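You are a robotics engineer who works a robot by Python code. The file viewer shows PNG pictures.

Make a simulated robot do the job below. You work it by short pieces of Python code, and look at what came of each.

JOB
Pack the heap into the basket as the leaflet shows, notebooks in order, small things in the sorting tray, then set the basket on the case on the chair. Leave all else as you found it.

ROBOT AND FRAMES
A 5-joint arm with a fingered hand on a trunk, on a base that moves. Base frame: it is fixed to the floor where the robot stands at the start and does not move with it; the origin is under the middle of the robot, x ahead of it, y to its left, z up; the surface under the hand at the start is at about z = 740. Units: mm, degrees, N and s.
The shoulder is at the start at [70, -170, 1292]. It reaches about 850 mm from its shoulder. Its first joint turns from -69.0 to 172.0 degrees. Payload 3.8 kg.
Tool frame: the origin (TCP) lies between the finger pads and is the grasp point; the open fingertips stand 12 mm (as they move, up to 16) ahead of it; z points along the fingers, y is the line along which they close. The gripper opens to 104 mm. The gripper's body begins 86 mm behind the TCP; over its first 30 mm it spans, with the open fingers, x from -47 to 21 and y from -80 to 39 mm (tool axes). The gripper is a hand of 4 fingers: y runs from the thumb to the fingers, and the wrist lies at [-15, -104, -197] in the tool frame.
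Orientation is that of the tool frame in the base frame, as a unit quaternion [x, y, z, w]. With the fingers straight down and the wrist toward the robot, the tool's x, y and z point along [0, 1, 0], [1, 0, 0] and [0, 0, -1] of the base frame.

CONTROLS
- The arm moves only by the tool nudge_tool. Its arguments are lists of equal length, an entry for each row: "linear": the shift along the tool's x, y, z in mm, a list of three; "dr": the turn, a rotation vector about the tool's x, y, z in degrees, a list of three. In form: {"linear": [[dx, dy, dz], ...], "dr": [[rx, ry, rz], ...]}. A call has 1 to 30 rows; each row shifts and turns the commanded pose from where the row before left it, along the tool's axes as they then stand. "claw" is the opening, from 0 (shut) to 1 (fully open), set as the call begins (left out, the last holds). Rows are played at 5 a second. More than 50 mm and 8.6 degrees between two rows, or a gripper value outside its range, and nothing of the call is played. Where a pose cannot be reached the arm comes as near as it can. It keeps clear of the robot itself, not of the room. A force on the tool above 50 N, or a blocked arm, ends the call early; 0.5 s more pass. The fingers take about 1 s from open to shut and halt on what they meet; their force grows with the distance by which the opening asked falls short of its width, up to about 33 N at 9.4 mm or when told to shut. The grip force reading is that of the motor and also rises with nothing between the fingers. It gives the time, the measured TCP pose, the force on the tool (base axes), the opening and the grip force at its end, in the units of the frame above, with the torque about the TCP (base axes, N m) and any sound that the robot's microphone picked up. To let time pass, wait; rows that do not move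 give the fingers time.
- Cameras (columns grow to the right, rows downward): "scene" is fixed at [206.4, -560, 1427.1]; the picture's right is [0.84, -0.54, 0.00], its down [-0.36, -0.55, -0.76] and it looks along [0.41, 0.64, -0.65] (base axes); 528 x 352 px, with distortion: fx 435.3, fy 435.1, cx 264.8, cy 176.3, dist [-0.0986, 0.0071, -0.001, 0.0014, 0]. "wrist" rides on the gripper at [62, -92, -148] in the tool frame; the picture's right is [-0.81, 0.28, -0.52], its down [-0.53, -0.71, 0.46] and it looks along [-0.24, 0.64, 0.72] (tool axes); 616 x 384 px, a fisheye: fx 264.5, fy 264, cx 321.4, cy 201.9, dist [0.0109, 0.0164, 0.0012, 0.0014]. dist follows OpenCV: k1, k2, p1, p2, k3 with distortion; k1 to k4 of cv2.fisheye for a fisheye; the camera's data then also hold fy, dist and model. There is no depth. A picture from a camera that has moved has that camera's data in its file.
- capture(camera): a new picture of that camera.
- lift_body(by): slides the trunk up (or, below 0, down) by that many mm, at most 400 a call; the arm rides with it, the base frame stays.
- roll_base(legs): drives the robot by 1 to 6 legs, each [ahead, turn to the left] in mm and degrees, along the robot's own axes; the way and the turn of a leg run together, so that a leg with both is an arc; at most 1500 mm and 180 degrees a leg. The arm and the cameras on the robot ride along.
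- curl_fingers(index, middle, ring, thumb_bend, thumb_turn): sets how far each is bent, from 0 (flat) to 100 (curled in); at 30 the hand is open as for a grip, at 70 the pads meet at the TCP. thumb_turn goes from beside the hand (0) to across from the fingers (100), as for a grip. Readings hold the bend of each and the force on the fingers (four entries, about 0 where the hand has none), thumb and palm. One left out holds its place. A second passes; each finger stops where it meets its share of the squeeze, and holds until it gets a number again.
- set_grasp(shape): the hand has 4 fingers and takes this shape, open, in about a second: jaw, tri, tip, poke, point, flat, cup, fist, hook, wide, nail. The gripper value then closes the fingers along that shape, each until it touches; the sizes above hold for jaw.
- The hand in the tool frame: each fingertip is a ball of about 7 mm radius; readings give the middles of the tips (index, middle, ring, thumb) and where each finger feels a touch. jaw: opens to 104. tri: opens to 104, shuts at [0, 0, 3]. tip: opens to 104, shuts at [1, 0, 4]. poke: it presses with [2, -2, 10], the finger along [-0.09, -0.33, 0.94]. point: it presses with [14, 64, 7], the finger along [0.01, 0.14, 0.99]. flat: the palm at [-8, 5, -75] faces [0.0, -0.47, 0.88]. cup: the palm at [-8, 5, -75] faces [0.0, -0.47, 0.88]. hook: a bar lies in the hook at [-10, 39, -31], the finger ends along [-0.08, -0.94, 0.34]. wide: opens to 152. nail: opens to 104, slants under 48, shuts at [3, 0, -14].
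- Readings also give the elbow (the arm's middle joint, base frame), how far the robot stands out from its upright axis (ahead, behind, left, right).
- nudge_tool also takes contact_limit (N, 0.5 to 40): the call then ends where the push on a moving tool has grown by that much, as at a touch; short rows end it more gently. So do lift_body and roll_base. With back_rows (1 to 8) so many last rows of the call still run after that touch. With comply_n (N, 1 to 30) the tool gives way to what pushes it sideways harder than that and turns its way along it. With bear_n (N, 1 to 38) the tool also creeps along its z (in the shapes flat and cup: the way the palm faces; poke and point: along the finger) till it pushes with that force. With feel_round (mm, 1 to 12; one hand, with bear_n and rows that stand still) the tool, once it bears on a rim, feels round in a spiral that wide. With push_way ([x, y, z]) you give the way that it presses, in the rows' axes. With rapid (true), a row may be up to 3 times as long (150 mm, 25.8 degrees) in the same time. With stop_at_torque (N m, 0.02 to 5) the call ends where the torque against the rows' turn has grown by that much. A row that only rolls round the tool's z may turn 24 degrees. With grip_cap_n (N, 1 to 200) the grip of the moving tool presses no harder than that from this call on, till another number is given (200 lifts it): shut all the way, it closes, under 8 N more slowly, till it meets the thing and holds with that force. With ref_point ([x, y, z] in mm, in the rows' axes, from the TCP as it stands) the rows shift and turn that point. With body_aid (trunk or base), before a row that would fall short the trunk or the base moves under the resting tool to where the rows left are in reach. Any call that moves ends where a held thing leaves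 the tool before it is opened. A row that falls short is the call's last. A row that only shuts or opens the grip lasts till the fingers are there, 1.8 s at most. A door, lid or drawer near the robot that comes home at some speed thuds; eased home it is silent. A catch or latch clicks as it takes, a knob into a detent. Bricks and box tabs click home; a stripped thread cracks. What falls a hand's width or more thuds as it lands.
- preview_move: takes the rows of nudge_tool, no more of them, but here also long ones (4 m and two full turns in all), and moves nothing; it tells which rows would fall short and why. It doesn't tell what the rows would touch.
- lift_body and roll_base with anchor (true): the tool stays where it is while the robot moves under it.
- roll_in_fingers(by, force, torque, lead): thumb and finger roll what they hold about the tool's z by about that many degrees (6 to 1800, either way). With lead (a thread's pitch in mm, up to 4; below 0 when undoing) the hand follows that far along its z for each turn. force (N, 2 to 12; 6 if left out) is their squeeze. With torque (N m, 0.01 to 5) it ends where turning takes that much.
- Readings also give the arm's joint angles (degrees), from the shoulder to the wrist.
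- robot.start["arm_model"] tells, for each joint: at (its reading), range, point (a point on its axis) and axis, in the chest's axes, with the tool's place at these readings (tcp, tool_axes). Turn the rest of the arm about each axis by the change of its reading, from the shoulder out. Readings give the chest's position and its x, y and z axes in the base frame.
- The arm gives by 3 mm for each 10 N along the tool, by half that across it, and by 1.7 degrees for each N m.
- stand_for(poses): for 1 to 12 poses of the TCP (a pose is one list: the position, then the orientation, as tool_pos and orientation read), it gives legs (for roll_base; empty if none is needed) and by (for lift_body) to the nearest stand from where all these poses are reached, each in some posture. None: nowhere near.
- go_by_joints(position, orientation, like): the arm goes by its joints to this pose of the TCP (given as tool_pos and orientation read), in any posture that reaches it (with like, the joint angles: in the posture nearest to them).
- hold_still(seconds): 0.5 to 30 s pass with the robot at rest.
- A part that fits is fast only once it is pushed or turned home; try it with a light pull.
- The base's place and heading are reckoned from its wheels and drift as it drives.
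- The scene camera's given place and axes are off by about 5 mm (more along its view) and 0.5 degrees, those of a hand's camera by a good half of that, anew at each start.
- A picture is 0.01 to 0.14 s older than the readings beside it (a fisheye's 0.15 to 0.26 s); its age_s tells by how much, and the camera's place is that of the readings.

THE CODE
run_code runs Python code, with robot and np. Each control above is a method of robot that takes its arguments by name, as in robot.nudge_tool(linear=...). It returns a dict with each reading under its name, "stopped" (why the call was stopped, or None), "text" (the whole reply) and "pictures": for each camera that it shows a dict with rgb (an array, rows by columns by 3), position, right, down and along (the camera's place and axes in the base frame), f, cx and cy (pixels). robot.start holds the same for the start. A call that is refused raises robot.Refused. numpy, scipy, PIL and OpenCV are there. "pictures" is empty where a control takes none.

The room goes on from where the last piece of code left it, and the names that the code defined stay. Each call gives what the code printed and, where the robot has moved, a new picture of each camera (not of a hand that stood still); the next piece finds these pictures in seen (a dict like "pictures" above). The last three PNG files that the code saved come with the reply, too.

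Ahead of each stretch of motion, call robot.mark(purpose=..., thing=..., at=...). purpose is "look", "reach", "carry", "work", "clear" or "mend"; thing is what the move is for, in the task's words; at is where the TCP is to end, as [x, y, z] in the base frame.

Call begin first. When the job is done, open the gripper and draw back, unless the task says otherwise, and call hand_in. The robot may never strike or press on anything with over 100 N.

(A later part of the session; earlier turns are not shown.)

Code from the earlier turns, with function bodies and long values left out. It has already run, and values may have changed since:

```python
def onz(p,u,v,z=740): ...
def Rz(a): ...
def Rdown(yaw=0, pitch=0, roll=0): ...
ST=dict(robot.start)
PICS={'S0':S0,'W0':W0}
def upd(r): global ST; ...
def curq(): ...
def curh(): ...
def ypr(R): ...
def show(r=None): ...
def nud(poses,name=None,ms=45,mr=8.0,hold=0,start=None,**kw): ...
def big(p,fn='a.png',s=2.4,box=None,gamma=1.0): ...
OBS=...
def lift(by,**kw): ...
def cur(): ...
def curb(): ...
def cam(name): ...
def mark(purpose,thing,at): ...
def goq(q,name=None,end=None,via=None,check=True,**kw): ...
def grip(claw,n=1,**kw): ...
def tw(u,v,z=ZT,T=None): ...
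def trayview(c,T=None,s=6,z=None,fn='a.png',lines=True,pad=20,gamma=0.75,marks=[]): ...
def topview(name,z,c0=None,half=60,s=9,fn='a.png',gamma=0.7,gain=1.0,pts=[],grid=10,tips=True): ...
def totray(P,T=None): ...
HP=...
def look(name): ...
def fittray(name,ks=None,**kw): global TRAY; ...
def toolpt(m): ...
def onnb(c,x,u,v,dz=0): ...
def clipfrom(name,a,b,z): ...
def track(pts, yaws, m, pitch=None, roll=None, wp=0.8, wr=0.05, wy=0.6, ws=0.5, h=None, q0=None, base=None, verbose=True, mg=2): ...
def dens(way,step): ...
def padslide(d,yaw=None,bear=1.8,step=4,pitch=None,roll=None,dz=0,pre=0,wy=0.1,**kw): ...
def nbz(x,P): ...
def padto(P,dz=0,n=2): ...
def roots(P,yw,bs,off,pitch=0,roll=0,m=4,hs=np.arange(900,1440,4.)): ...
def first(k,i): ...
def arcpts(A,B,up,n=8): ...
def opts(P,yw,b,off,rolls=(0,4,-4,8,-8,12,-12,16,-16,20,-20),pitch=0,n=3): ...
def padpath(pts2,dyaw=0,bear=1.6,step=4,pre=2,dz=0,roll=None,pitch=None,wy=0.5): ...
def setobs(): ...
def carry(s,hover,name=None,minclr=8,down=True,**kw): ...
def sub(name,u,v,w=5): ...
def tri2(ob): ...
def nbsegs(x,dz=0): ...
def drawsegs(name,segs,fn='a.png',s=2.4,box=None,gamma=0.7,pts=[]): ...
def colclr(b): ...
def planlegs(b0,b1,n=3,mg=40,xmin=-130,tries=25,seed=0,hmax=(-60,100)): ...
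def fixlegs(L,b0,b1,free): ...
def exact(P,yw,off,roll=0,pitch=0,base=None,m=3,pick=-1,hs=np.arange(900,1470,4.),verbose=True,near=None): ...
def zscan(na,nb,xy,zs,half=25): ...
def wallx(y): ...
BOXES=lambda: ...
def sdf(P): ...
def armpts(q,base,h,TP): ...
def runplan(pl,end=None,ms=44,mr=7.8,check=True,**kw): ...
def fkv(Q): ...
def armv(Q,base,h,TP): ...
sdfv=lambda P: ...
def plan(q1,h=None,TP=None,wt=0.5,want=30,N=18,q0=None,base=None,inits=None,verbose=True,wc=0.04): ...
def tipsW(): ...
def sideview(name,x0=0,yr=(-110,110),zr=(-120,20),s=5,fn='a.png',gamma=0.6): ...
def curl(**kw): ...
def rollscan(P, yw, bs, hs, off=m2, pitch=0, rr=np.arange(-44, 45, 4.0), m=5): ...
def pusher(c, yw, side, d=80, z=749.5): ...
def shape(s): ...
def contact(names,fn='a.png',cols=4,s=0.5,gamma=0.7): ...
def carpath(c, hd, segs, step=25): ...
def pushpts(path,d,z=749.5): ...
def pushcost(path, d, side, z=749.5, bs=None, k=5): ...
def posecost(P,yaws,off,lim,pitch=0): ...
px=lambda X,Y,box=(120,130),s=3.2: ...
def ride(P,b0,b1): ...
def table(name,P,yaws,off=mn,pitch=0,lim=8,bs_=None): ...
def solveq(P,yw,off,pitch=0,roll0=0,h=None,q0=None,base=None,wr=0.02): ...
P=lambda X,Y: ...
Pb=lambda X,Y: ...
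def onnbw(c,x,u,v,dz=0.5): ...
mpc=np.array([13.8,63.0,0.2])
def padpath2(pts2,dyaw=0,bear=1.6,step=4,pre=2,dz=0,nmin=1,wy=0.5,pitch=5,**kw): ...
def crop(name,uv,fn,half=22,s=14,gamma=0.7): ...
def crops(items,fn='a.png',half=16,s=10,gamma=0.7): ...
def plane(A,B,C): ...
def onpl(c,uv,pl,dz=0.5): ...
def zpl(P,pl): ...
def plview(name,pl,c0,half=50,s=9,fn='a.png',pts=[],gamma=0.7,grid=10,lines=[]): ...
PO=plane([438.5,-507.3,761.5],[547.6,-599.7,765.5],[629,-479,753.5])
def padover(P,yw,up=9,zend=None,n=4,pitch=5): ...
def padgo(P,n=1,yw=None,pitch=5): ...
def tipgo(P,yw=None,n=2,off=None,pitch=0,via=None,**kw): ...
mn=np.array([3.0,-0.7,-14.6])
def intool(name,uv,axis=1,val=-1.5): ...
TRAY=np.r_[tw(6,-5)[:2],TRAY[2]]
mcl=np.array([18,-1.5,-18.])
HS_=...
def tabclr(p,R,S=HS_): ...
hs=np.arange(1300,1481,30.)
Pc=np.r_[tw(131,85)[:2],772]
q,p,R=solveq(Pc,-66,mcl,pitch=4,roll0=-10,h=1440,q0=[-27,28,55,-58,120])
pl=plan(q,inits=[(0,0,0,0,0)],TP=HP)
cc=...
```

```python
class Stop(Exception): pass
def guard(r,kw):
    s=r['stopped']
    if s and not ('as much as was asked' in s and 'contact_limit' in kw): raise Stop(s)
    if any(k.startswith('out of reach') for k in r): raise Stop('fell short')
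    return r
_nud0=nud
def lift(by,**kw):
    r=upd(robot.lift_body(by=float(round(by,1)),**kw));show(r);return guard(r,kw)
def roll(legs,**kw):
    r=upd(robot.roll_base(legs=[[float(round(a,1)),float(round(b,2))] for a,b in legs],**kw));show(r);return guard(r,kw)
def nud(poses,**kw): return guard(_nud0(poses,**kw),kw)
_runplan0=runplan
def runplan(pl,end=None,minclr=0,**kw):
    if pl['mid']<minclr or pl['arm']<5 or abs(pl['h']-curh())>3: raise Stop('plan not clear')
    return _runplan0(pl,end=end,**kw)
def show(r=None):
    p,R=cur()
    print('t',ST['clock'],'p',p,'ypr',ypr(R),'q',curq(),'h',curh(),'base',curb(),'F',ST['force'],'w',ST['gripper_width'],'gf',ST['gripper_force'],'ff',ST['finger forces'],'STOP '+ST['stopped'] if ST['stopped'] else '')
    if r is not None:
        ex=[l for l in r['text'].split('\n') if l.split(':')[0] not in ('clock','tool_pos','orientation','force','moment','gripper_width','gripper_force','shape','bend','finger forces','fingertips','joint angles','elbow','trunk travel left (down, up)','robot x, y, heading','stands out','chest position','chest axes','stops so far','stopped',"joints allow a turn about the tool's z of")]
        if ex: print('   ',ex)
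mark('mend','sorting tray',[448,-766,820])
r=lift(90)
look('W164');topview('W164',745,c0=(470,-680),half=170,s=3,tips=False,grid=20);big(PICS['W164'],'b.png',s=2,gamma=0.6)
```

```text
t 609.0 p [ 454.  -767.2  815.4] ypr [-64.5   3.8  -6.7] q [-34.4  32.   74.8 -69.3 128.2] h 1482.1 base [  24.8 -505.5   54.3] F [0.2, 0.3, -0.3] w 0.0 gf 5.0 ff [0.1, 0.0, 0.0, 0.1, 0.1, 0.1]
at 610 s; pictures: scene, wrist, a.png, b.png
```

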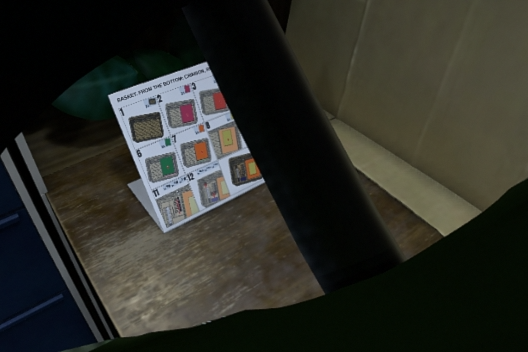

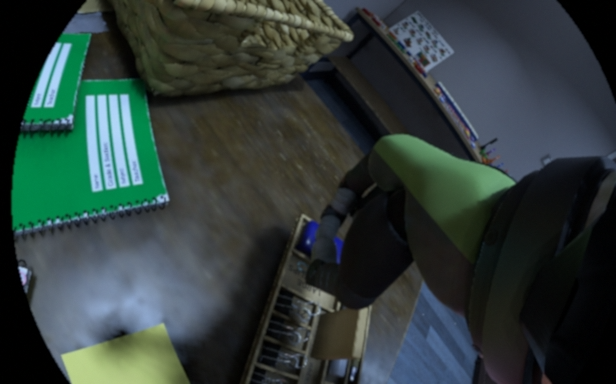

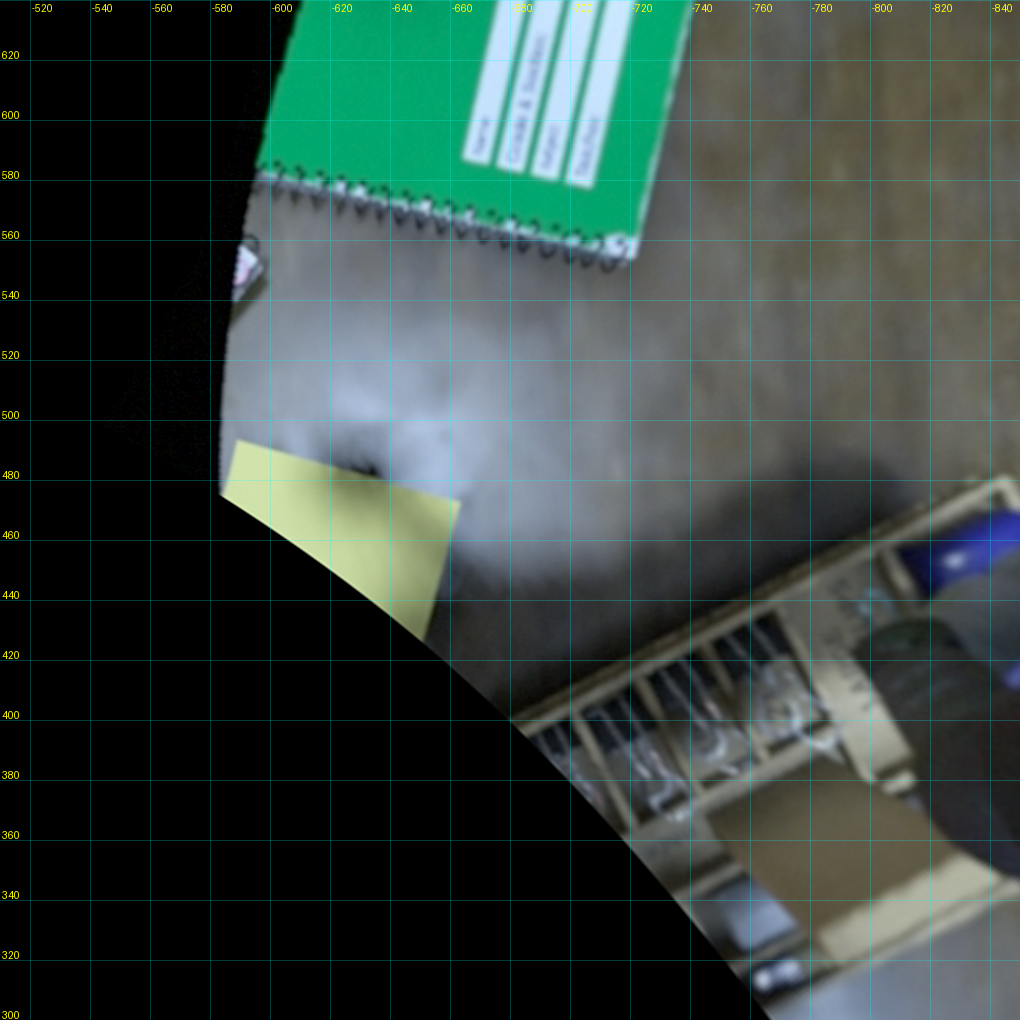

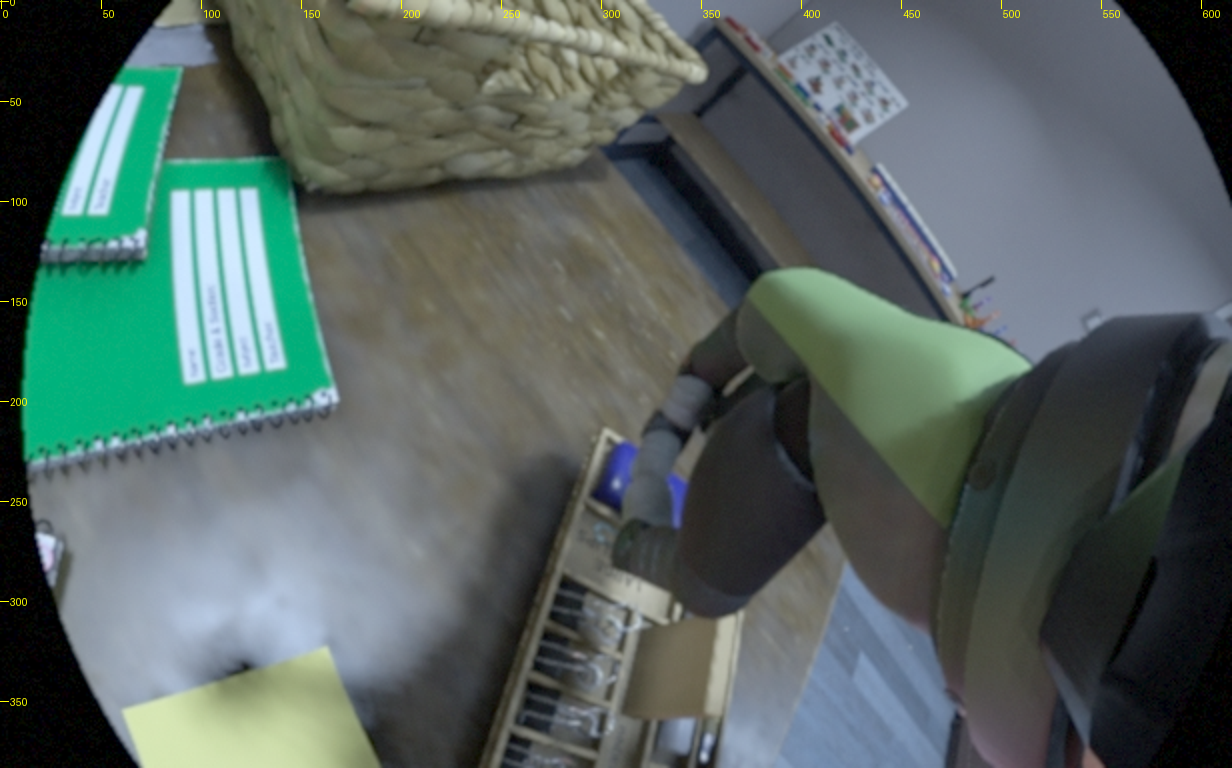

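```python
c=cam('W164');A=onz(c,303.5,213.5,751);B=onz(c,243,380,751);yw=np.degrees(np.arctan2(*(A-B)[[1,0]]));print(A,B,yw)
o_=A-Rz(yw)@[192,119,0];TRAY=np.array([o_[0],o_[1],yw]);setobs();print(TRAY)
trayview(c,s=4.5,fn='b.png')
OBS['heap']=(430,995,-760,-255,768)
mark('reach','large pink paper clip',[520,-600,800])
q,p,R=solveq(np.array([560,-560,850.]),20,mpc,pitch=3,q0=[-35,35,70,-5,60])
pl=plan(q,inits=[(0,0,0,0,0),(-5,0,15,0,0)],TP=HP)
```

```text
[ 480.4 -841.3  751. ] [ 402.1 -682.5  751. ] -63.73826607112338
[ 288.8 -721.8  -63.7]
solveq q [-37.  37.  68.  13.  76.] ypr [20.   3.  23.5] err 0.0 m 29
plan h 1482 clear 42 (ends 39 74) arm 157 tilt 23.6 margin 28.7 cost [24, 24] [(454, -768, 816, -64), (475, -752, 812, -55), (495, -733, 810, -45), (511, -711, 809, -34), (523, -687, 811, -23), (528, -661, 815, -11), (527, -637, 821, 0), (519, -614, 830, 10), (506, -593, 841, 20)]
at 610 s; pictures: b.png
```

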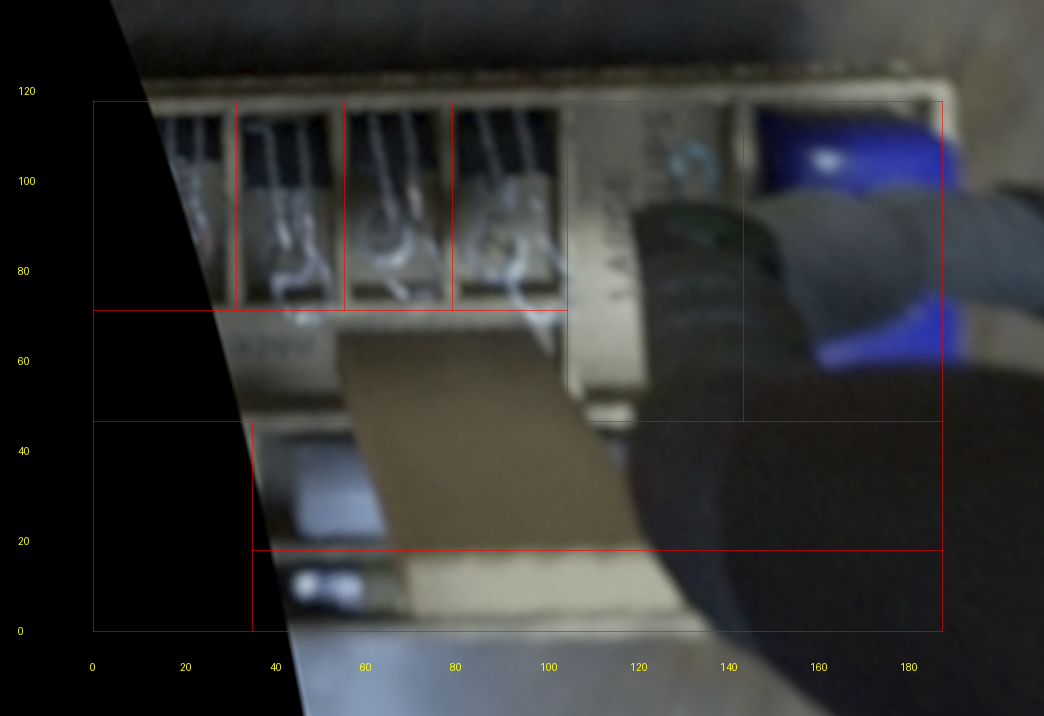

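```python
TRAY=np.r_[tw(0,1.5)[:2],TRAY[2]];setobs()
q,p,R=solveq(np.array([565,-555,835.]),38,mpc,pitch=3,q0=[-35,35,70,-5,60])
pl=plan(q,inits=[(0,0,0,0,0)],TP=HP)
r=runplan(pl,end=(p,R),minclr=15)
look('W165');plview('W165',PO,(530,-560),half=110,s=4.5,grid=20);big(PICS['W165'],'b.png',s=2,gamma=0.6)
```

```text
solveq q [-36.  38.  74.  -3.  48.] ypr [38.   3.  -1.2] err 0.0 m 30
plan h 1482 clear 28 (ends 37 68) arm 164 tilt 7.9 margin 29.6 cost [37] [(454, -768, 816, -64), (502, -750, 832, -50), (542, -725, 847, -36), (569, -694, 859, -20), (583, -664, 865, -5), (586, -639, 865, 8), (574, -621, 858, 20), (552, -611, 846, 29), (524, -605, 832, 37)]
rows 15
t 613.0 p [ 523.3 -605.6  831.7] ypr [38.1  3.1 -1.1] q [-36.4  37.8  74.   -2.4  48.2] h 1482.1 base [  24.2 -505.5   54.3] F [-0.2, -0.9, -0.2] w 0.0 gf 4.9 ff [0.1, 0.0, 0.0, 0.0, 0.0, 0.0]
at 613 s; pictures: scene, wrist, a.png, b.png
```

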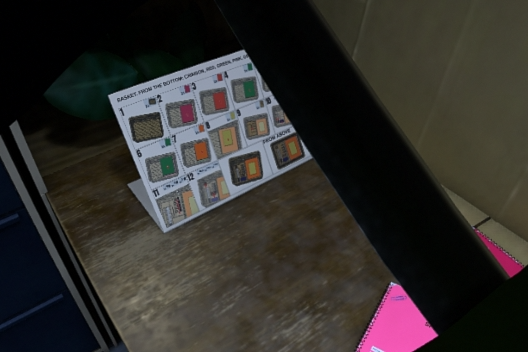

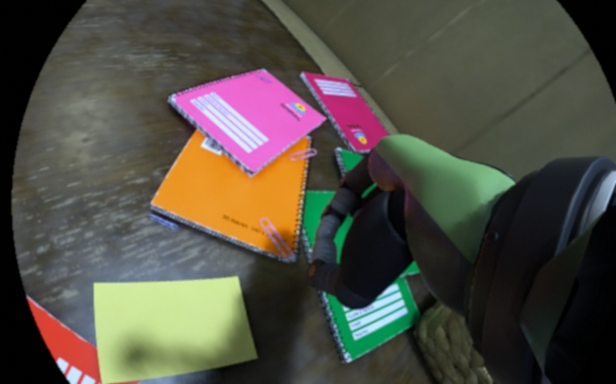

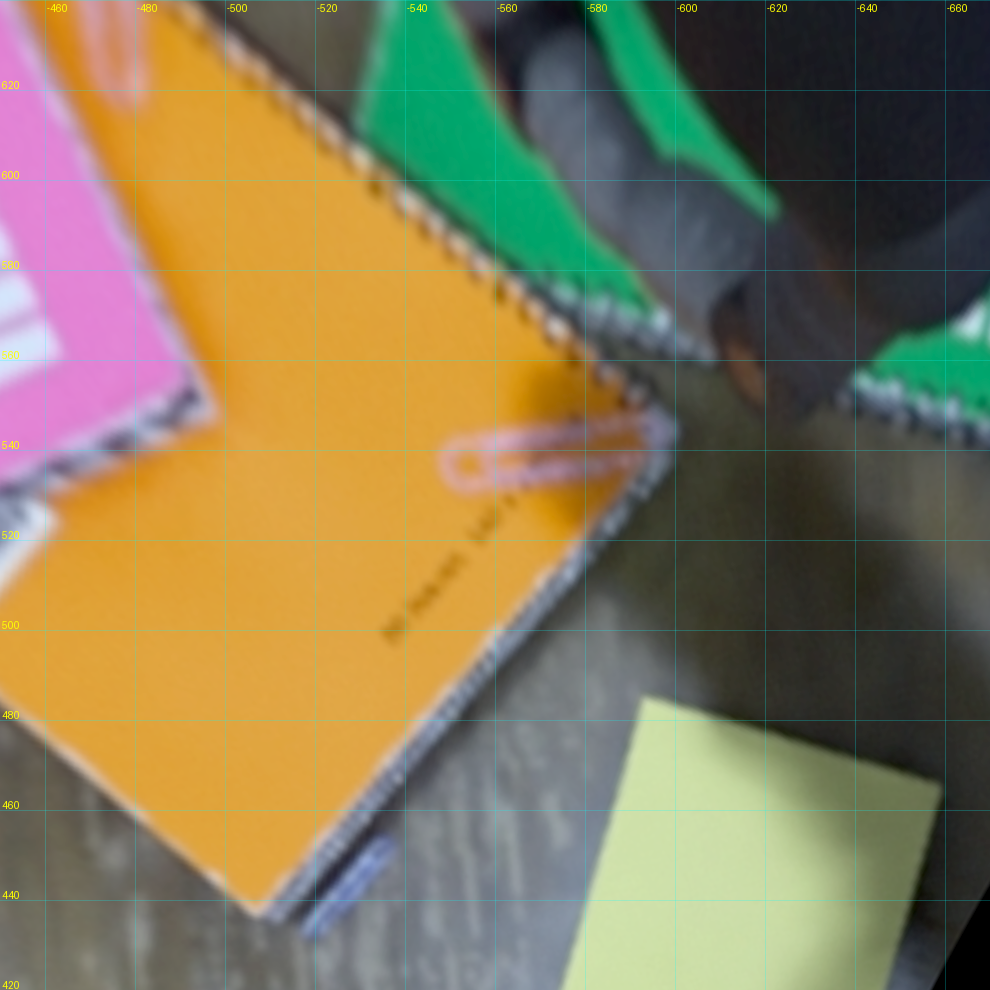

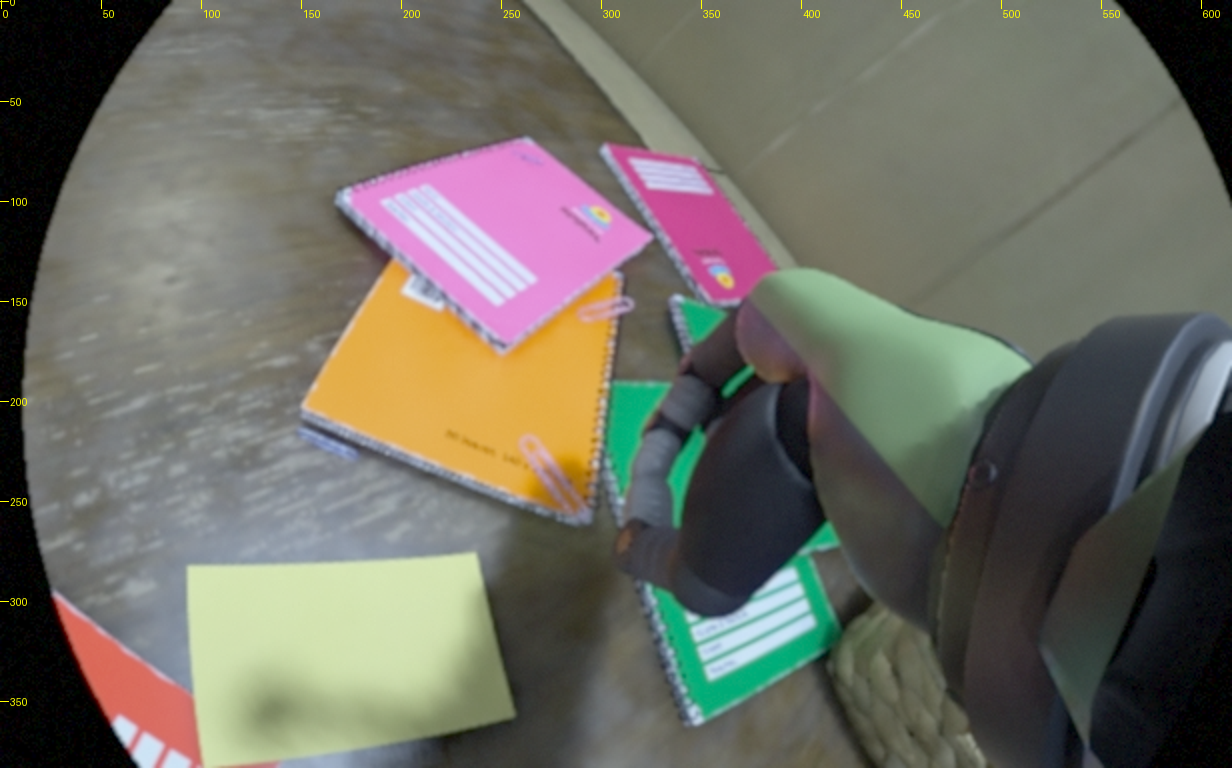

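```python
hs=np.arange(1160,1481,40.);print(hs)
for yw in (-10,0,8,18,28):
    for pi in (-20,0,20):
        ro,q=rollscan([545,-606,765.5],yw,curb(),hs,off=mn,pitch=pi,rr=np.arange(-32,33,4.));print(yw,pi,np.round(ro[0]))
```

```text
[1160. 1200. 1240. 1280. 1320. 1360. 1400. 1440. 1480.]
-10 -20 [ nan  nan  nan  nan  nan  nan  nan -30. -25.]
-10 0 [ nan  nan -27.  -4.  nan  nan  nan  nan  nan]
-10 20 [nan nan nan nan nan nan nan nan nan]
0 -20 [ nan  nan  nan  nan  nan  nan -32. -28. -24.]
0 0 [nan nan -6. nan nan nan nan nan 22.]
0 20 [nan nan nan nan nan nan nan nan nan]
8 -20 [ nan  nan  nan  nan  nan  nan -30. -27. -23.]
8 0 [ nan -32.  nan  nan  nan  nan  26.  16.  11.]
8 20 [nan nan nan nan nan nan nan nan nan]
18 -20 [ nan  nan  nan  nan  nan  nan -29. -26. -23.]
18 0 [nan nan nan nan nan 16.  6.  3.  2.]
18 20 [nan nan nan nan nan nan nan nan nan]
28 -20 [ nan  nan  nan  nan  nan -32. -29. -26. -24.]
28 0 [nan nan nan nan 20.  1. -3. -4. -5.]
28 20 [nan nan nan nan nan 31. 23. nan nan]
at 613 s; pictures: none, as the robot has not moved
```

```python
r=shape('point')
q,p,R=solveq(np.array([539.3,-564,779.]),38,mpc,pitch=5)
r=goq(q,end=(p,R));print(toolpt(mpc))
look('W166');plview('W166',PO,(540,-575),half=40,s=10,pts=[toolpt(mpc)])
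```

```text
t 615.1 p [ 523.  -606.3  832.2] ypr [38.2  3.1 -1.1] q [-36.6  37.9  74.1  -2.5  48.2] h 1482.1 base [  24.2 -505.5   54.3] F [0.4, 0.1, -0.5] w 0.0 gf 0.0 ff [0.0, 0.0, 0.0, 0.0, 0.1, 0.0] 
solveq q [-28.  29.  55.  11.  39.] ypr [38.   5.  -0.8] err 0.0 m 38
t 615.9 p [ 498.5 -612.8  772.9] ypr [37.9  5.  -0.7] q [-27.9  29.1  54.8  11.1  38.8] h 1482.0 base [  21.6 -505.3   54.3] F [-0.6, 0.6, -0.9] w 96.0 gf 0.1 ff [0.0, 0.1, 0.0, 0.0, 0.1, 0.0] 
[ 539.5 -563.4  778.1]
at 616 s; pictures: scene, wrist, a.png
```

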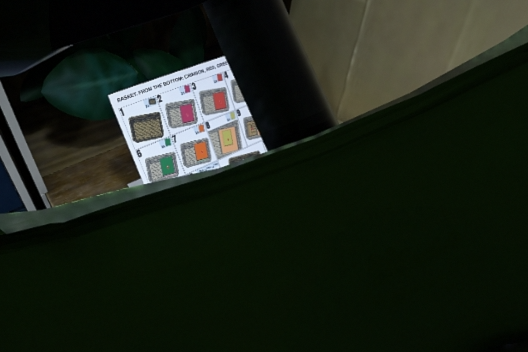

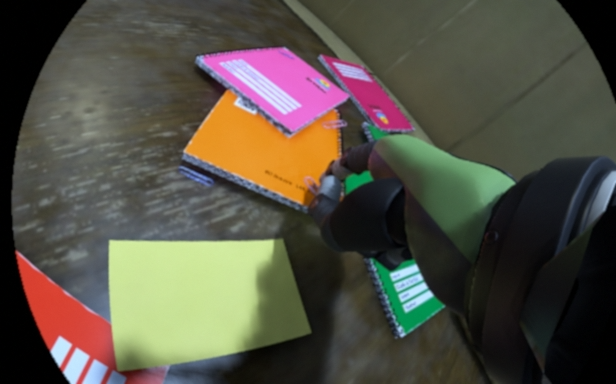

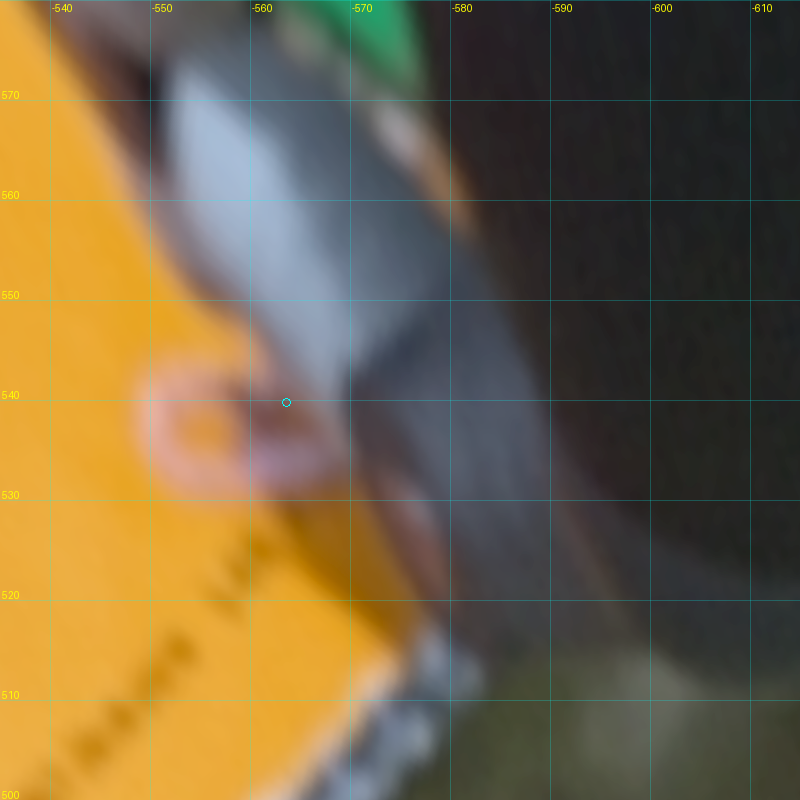

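```python
r=lift(-18,contact_limit=1.2);print(toolpt(mpc),ST['finger forces'])
if not r['stopped']: raise Stop('no touch')
mark('work','large pink paper clip',[500,-629,758])
P0=toolpt(mpc);e=ypr(cur()[1]);d=np.array([2.6,-16,-0.3])
ps,Q=track([P0+d*[t,t,1] for t in (0.2,0.45,0.75,1)],[e[0]]*4,mpc,pitch=e[1],roll=e[2],wp=0.3,wr=0.05,wy=0.3,verbose=False)
r=nud(ps);print(toolpt(mpc))
mark('reach','large pink paper clip',[545,-606,751])
r=lift(min(14,1486-curh()),contact_limit=6)
P0=toolpt(mpc);r=padgo(P0+[8,0,25],n=2)
look('W167');plview('W167',PO,(543,-590),half=40,s=10,pts=[toolpt(mpc)])
```

```text
t 618.2 p [ 499.7 -613.7  758.3] ypr [37.9  4.9 -0.8] q [-28.4  29.5  55.6  10.6  39.3] h 1464.4 base [  24.4 -506.    54.3] F [-0.5, 0.8, 0.7] w 0.0 gf 0.1 ff [0.7, 0.0, 0.0, 0.0, 0.0, 0.0] STOP the force on the tool changed by as much as was asked; the commanded pose is now the measured one
    ['touch: [[13.3, 63.1, 5.4], -, -, -]']
[ 540.8 -564.2  763.3] [0.7, 0.0, 0.0, 0.0, 0.0, 0.0]
t 620.0 p [ 501.2 -629.3  758.4] ypr [38.2  5.2 -1.1] q [-28.5  30.1  52.9  13.6  39.4] h 1464.3 base [  23.  -504.7   54.3] F [-1.4, 0.6, 2.9] w 0.0 gf 0.0 ff [2.8, 0.0, 0.0, 0.1, 0.0, 0.1] 
    ['touch: [[13.3, 63.2, 4.7], -, -, -]']
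[ 542.  -579.6  763.7]
t 621.5 p [ 501.3 -629.3  770.3] ypr [38.1  5.  -1.1] q [-28.3  30.   52.7  13.3  39.3] h 1479.8 base [  24.  -505.4   54.3] F [0.8, 0.0, 0.0] w 95.8 gf 0.0 ff [0.0, 0.1, 0.0, 0.0, 0.1, 0.1] 
t 622.3 p [ 509.6 -631.8  796.4] ypr [37.9  4.8  0.3] q [-32.9  33.5  60.5  10.   44.5] h 1479.8 base [  24.3 -505.6   54.3] F [0.4, 0.7, 0.1] w 95.8 gf 0.1 ff [0.0, 0.1, 0.0, 0.0, 0.0, 0.0] 
[ 550.7 -582.4  801.5]
at 623 s; pictures: scene, wrist, a.png
```

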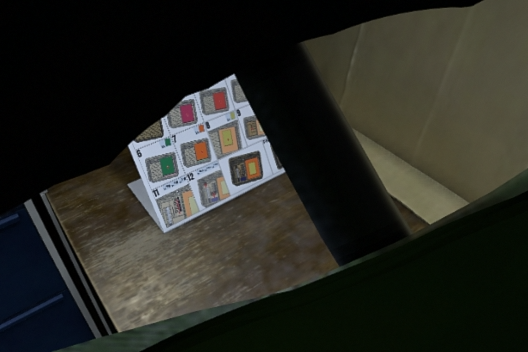

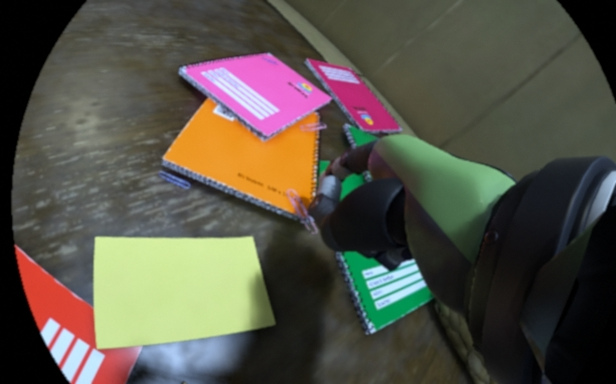

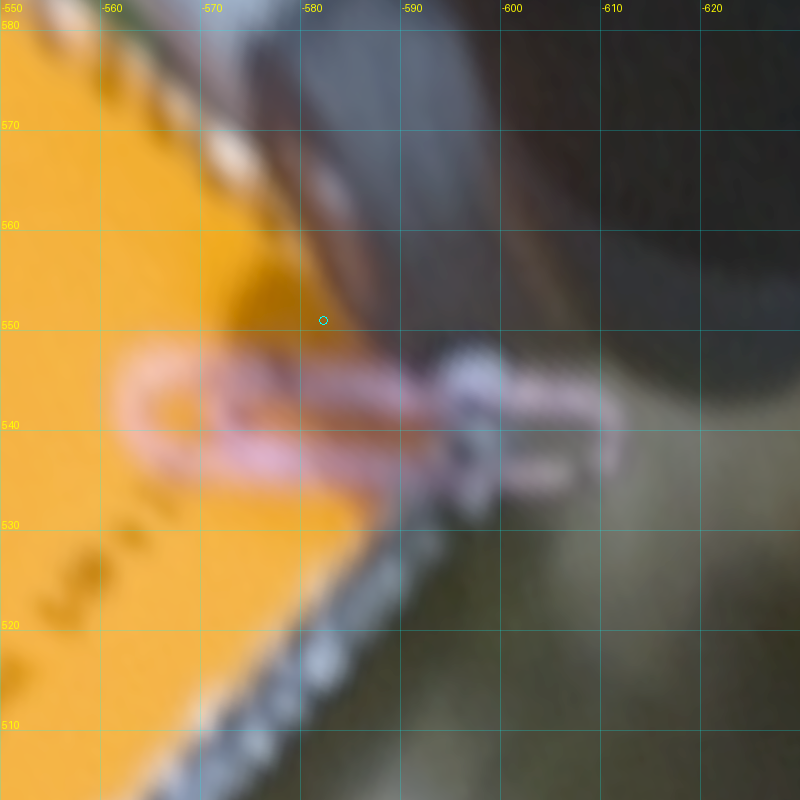

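```python
for yw,pi in ((-10,-12),(-10,-16),(-5,-14),(-15,-14)):
    ro,q=rollscan([540,-605,764],yw,curb(),np.array([1400.,1430,1455]),off=mn,pitch=pi,rr=np.arange(-36,33,4.));print(yw,pi,np.round(ro[0]),np.round(q[0,-1]))
r=shape('nail')
q,p,R=solveq(np.array([540,-605,764.]),-9,mn,pitch=-14,roll0=-15,h=1455,q0=[-30,25,55,10,70])
pl=plan(q,inits=[(0,0,0,0,0)],TP=HP[:4]*[1,0.4,1])
```

```text
-10 -12 [-21. -17. -13.] [-15.  29.  62. -48.  66.]
-10 -16 [-28. -25. -21.] [-10.  28.  58. -55.  57.]
-5 -14 [-24. -20. -17.] [-13.  28.  61. -49.  58.]
-15 -14 [-27. -22. -19.] [-11.  28.  59. -55.  65.]
t 623.7 p [ 509.7 -631.5  796.2] ypr [37.9  4.9  0.2] q [-32.8  33.5  60.4  10.2  44.5] h 1479.8 base [  24.  -505.4   54.3] F [0.3, -0.4, 0.1] w 98.9 gf 0.1 ff [0.1, 0.0, 0.1, 0.0, 0.0, 0.0] 
solveq q [-19.  29.  39.  17. 101.] ypr [-12.5  -9.   35.6] err 0.68 m 37
plan h 1479 clear 11 (ends 34 5) arm 93 tilt 36.6 margin 33.2 cost [9] [(509, -630, 797, 37), (524, -622, 798, 33), (538, -615, 799, 28), (550, -609, 800, 22), (560, -604, 800, 16), (565, -601, 798, 9), (564, -599, 793, 2), (554, -599, 785, -5), (539, -599, 776, -12)]
at 624 s; pictures: scene, wrist
```

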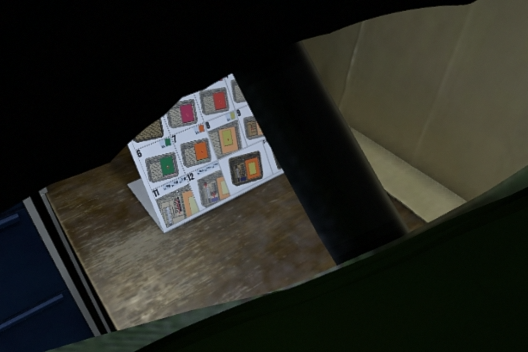

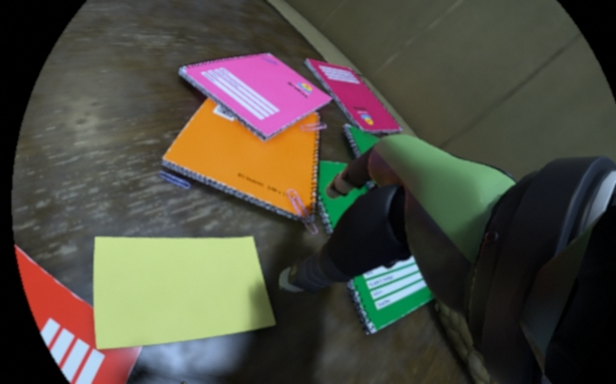

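```python
def solve2(P,yw,off,pitch=0,h=None,base=None,rr=np.arange(-36,37,4.)):
    h=curh() if h is None else h;base=curb() if base is None else base
    ro,q=rollscan(P,yw,base,np.array([float(h)]),off=np.array(off,float),pitch=pitch,rr=rr)
    if np.isnan(ro[0,0]): raise Stop('no solution')
    return solveq(np.array(P,float),yw,off,pitch=pitch,roll0=ro[0,0],h=h,q0=q[0,0],base=base)
q,p,R=solve2([540,-605,764.],-9,mn,pitch=-13,h=1455)
pl=plan(q,inits=[(0,0,0,0,0)],TP=np.array([[3,20,-7],[3,-20,-7],[3,0,12.]]))
r=runplan(pl,end=(p+[0,0,curh()-1455],R),claw=0.2,minclr=-8)
look('W168');print(np.round(tipsW()[[0,3]],1))
plview('W168',PO,(540,-595),half=30,s=14,pts=list(tipsW()[[0,3]]),lines=[tipsW()[[0,3]]])
```

```text
solveq q [-14.  28.  61. -49.  63.] ypr [ -9.  -13.  -15.7] err 0.0 m 51
plan h 1479 clear 0 (ends 16 -4) arm 130 tilt 20.3 margin 32.1 cost [14] [(509, -630, 797, 37), (520, -624, 807, 32), (523, -621, 811, 26), (524, -618, 811, 19), (527, -615, 810, 12), (530, -613, 806, 5), (531, -612, 796, 0), (534, -612, 786, -5), (537, -611, 776, -8)]
rows 9
t 626.0 p [ 535.7 -608.5  775.8] ypr [ -8.9 -13.1 -15.6] q [-13.4  28.3  61.  -49.6  62.7] h 1479.8 base [  24.1 -505.2   54.3] F [-0.3, 0.6, 0.8] w 21.0 gf 0.1 ff [0.0, 0.0, 0.0, 0.0, 0.0, 0.0] 
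[[ 557.6 -605.1  783.1]
 [ 521.8 -600.8  794.2]]
at 627 s; pictures: scene, wrist, a.png
```

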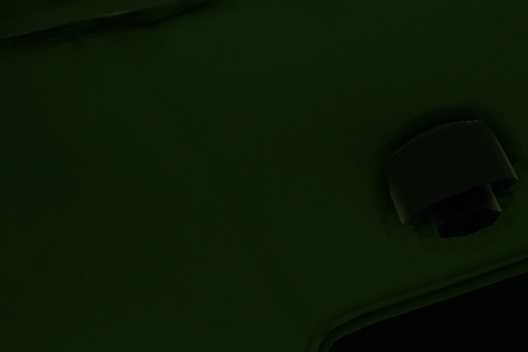

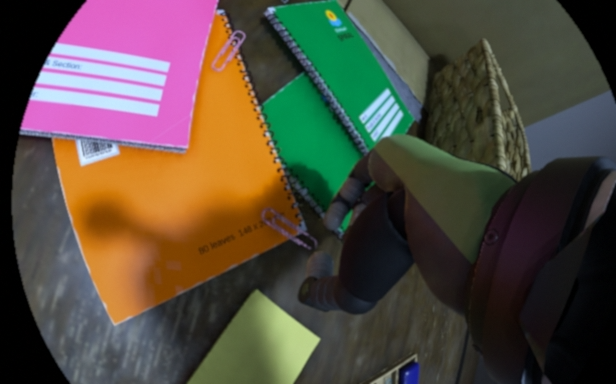

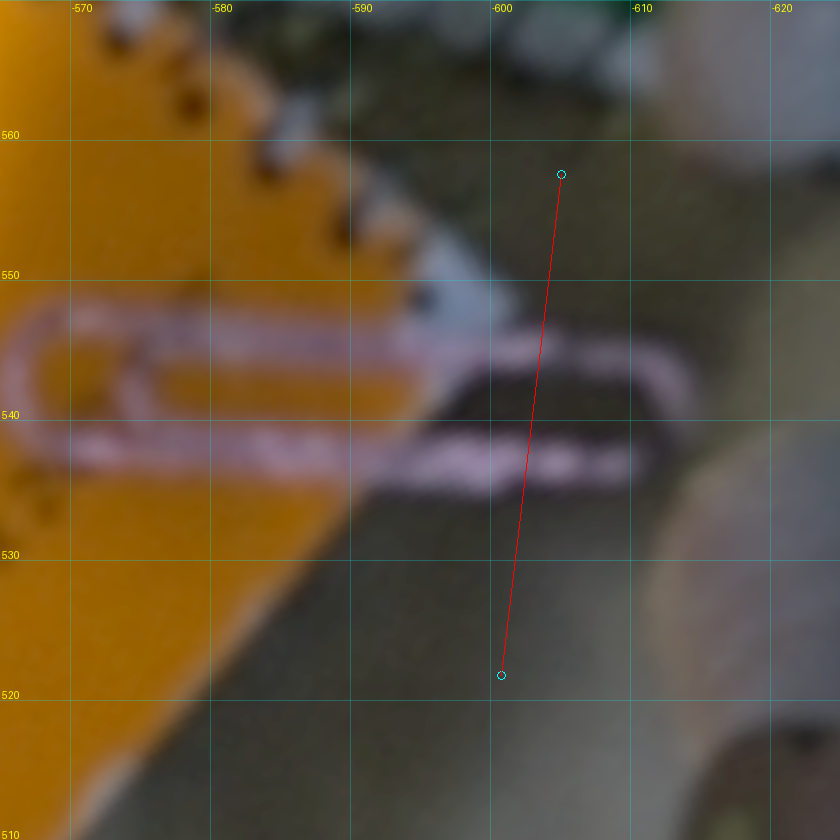

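```python
P0=toolpt(mn);e=ypr(cur()[1]);r=tipgo([540.3,-606.8,778],n=2,pitch=e[1])
r=lift(765.5-toolpt(mn)[2],contact_limit=2);print(np.round(tipsW()[[0,3]],1),toolpt(mn))
r=grip(0,n=3,grip_cap_n=5);print(ST['fingertips'])
look('W169');big(PICS['W169'],'a.png',s=6,box=(240,170,420,330),gamma=0.6);print(ST['finger forces'],ST['gripper_width'],ST.get('touch'))
```

```text
t 627.2 p [ 537.3 -612.4  764.3] ypr [ -8.6 -13.2 -14.8] q [-12.2  27.8  56.8 -45.7  62.3] h 1479.8 base [  24.2 -505.2   54.3] F [-0.2, 0.4, -0.7] w 21.6 gf 0.1 ff [0.0, 0.0, 0.1, 0.0, 0.0, 0.1] 
t 628.5 p [ 535.7 -612.2  753.1] ypr [ -8.8 -13.3 -14.7] q [-11.7  27.6  55.6 -45.   62.1] h 1469.7 base [  24.4 -505.7   54.3] F [-0.2, 0.0, 0.0] w 21.6 gf 0.1 ff [0.0, 0.0, 0.0, 0.0, 0.1, 0.1] 
[[ 557.1 -608.6  760. ]
 [ 521.4 -604.4  771.2]] [ 539.1 -606.   766.3]
t 630.2 p [ 535.9 -612.2  753.1] ypr [ -8.8 -13.3 -14.7] q [-11.7  27.6  55.6 -44.9  62.1] h 1469.7 base [  24.5 -505.9   54.3] F [0.6, -0.6, 0.3] w 0.0 gf 3.1 ff [3.3, 0.0, 0.1, 0.0, 2.7, 0.0] 
    ['mean force: [0.33, -0.64, -0.22]', 'touch: [[4.9, -1.0, -15.2], -, -, [3.4, -3.1, -15.2]]']
[[5.1, 3.3, -14.3], [-9.2, -3.8, -49.3], [-24.7, -6.9, -58.0], [2.9, -8.6, -16.4]]
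[2.8, 0.0, 0.0, 0.1, 2.5, 0.0] 0.0 [[4.4, -0.3, -14.0], None, None, [4.0, -3.5, -15.9]]
at 631 s; pictures: scene, wrist, a.png
```

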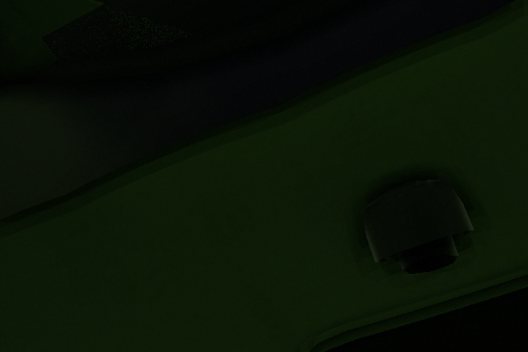

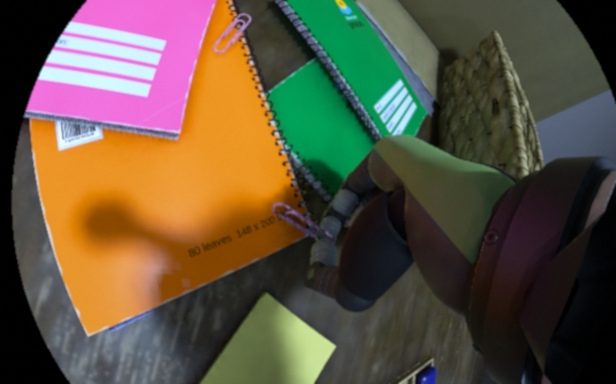

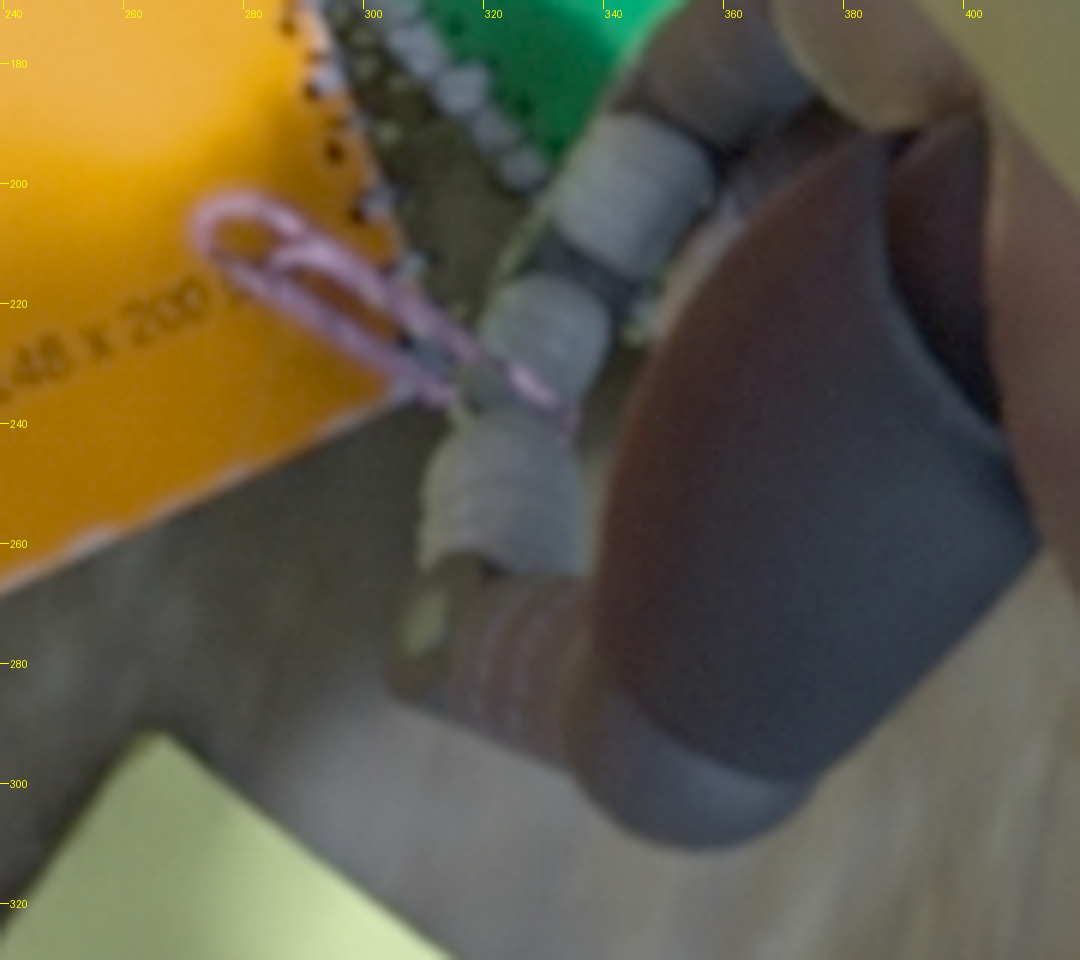

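```python
E=intool('W169',(272.5,205),val=-2);print(E);mcl=(E+np.array([-3,-2,-15]))/2;print(mcl)
Pc=np.r_[tw(130,84)[:2],769]
for yw,pi in ((-64,0),(-64,4),(-70,4),(-74,7)):
  for h in (1400.,1440.):
    ro,q=rollscan(Pc,yw,curb(),np.array([h]),off=mcl,pitch=pi,rr=np.arange(-32,20,4.))
    if np.isfinite(ro[0,0]): R=Rdown(yw,pi,ro[0,0]);print(yw,pi,h,np.round(ro),tabclr(Pc-R@mcl,R),np.round(q[0,0]),'end z',(Pc-R@mcl+R@E)[2].round(),'tips z',(Pc-R@mcl+R@mn)[2].round())
```

```text
[ 43.4  -2.  -18.3]
[ 20.2  -2.  -16.7]
-64 0 1400.0 [[-3.]] [-2.7, 4.1, 1.3] [-50.  34.  84. -60. 139.] end z 770.0 tips z 768.0
-64 0 1440.0 [[-7.]] [-0.7, 4.9, 1.7] [-41.  30.  72. -58. 131.] end z 768.0 tips z 769.0
-64 4 1400.0 [[-8.]] [-0.2, 3.4, 2.1] [-46.  33.  83. -68. 134.] end z 768.0 tips z 769.0
-64 4 1440.0 [[-13.]] [1.0, 4.5, 3.0] [-37.  29.  70. -66. 125.] end z 765.0 tips z 771.0
-70 4 1400.0 [[-3.]] [0.7, 1.7, 3.2] [-46.  33.  83. -68. 141.] end z 769.0 tips z 768.0
-70 4 1440.0 [[-7.]] [1.7, 2.8, 3.7] [-38.  29.  70. -65. 133.] end z 768.0 tips z 769.0
-74 7 1400.0 [[-3.]] [2.4, 0.3, 4.5] [-44.  32.  82. -73. 142.] end z 769.0 tips z 768.0
-74 7 1440.0 [[-8.]] [3.5, 1.6, 5.1] [-35.  28.  69. -70. 135.] end z 767.0 tips z 770.0
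at 631 s; pictures: none, as the robot has not moved
```

```python
mark('carry','large pink paper clip',np.r_[tw(130,70)[:2],762])
Pc=np.r_[tw(130,86)[:2],774];qL,pL,RL=solve2(Pc,-68,mcl,pitch=5,h=1448);print(tabclr(pL,RL))
r=lift(1484-curh())
TPn=np.vstack([HS_[:,:3]+[0,0,1]*HS_[:,3:4],[E+[0,0,5]],HP[-4:]])
pl=plan(qL,inits=[(-8,0,15,-8,0)],TP=TPn,want=25)
if ST['finger forces'][0]<1.5: raise Stop('clip gone')
r=runplan(pl,end=(pL+[0,0,curh()-1448],RL),minclr=2)
look('W170');print(ST['finger forces'])
trayview(cam('W170'),s=4.5,marks=[totray(toolpt(m))[:2] for m in (mcl,mn,E)])
```

```text
solveq q [-36.  29.  69. -67. 129.] ypr [-68.    5.  -11.1] err 0.0 m 30
[3.7, 8.3, 7.0]
t 631.7 p [ 536.7 -612.4  766.3] ypr [ -8.7 -13.1 -14.7] q [-12.1  27.9  56.8 -45.7  62.3] h 1481.3 base [  22.  -505.2   54.3] F [0.0, 0.4, 0.8] w 0.0 gf 2.7 ff [2.4, 0.0, 0.0, 0.1, 2.3, 0.0] 
    ['touch: [[4.7, -1.8, -14.1], -, -, [3.4, -2.9, -15.8]]']
plan h 1481 clear 6 (ends 1 5) arm 131 tilt 19.6 margin 30.3 cost [22] [(536, -612, 767, -8), (537, -646, 778, -15), (534, -678, 788, -22), (525, -707, 795, -29), (510, -734, 800, -37), (490, -758, 802, -45), (465, -779, 801, -53), (435, -796, 798, -60), (402, -810, 795, -67)]
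rows 10
t 634.1 p [ 404.  -813.   794.3] ypr [-68.4   5.2 -10.9] q [-35.7  28.9  68.3 -66.7 129.3] h 1481.3 base [  21.6 -505.3   54.3] F [0.3, -0.1, 0.0] w 0.0 gf 3.2 ff [2.5, 0.0, 0.0, 0.0, 2.4, 0.0] 
    ['touch: [[3.7, -1.9, -14.0], -, -, [4.4, -2.8, -14.8]]']
[2.4, 0.0, 0.1, 0.1, 2.4, 0.0]
at 635 s; pictures: scene, wrist, a.png
```

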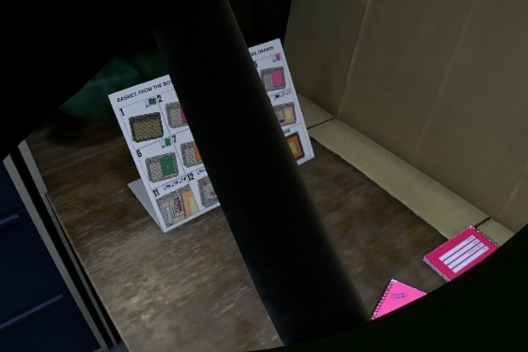

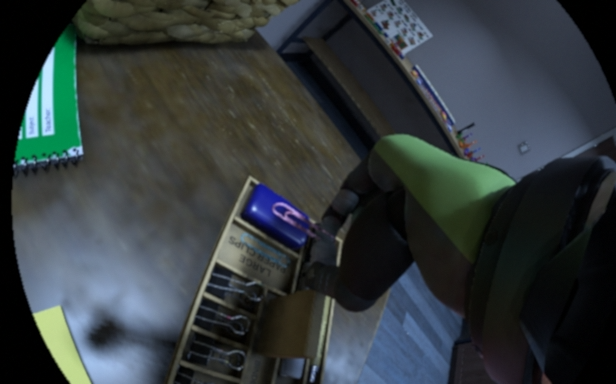

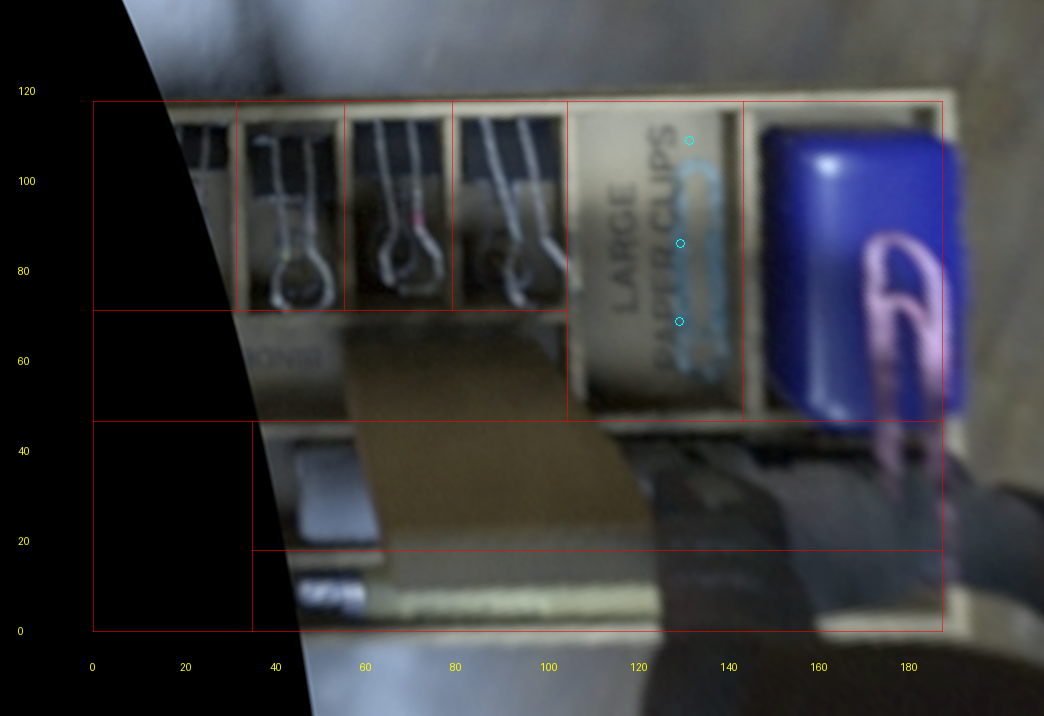

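```python
r=lift(-38,contact_limit=1.5);print(totray(toolpt(mcl)),toolpt(mcl))
mark('clear','large pink paper clip',[404,-813,794])
r=grip(0.09,n=3)
r=lift(1484-curh())
look('W171');trayview(cam('W171'),s=4.5)
```

```text
t 636.2 p [ 404.4 -811.2  785.8] ypr [-68.2   4.9 -11.1] q [-35.2  28.7  67.5 -66.4 128.9] h 1474.4 base [  21.8 -504.4   54.3] F [-0.4, -0.5, 0.3] w 0.0 gf 3.4 ff [2.4, 0.0, 0.0, 0.0, 2.4, 0.0] STOP the force on the tool changed by as much as was asked; the commanded pose is now the measured one
    ['touch: [[4.7, -2.1, -14.0], -, -, [3.5, -3.3, -15.5]]']
[130.2  85.8 798.1] [ 424.7 -799.8  798.1]
t 637.5 p [ 404.8 -811.4  786. ] ypr [-68.2   5.1 -11.1] q [-35.3  28.8  67.6 -66.4 128.9] h 1474.3 base [  22.  -504.3   54.3] F [-0.8, 0.2, -0.4] w 9.8 gf 0.1 ff [0.0, 0.0, 0.1, 0.1, 0.1, 0.0] 
    ['mean force: [0.32, 0.01, 0.01]']
t 638.2 p [ 403.3 -812.5  797. ] ypr [-68.2   4.9 -11.1] q [-35.2  28.8  67.3 -66.2 128.8] h 1484.5 base [  22.7 -504.5   54.3] F [0.1, -0.4, 0.1] w 9.8 gf 0.1 ff [0.0, 0.0, 0.1, 0.0, 0.0, 0.1]
at 639 s; pictures: scene, wrist, a.png
```

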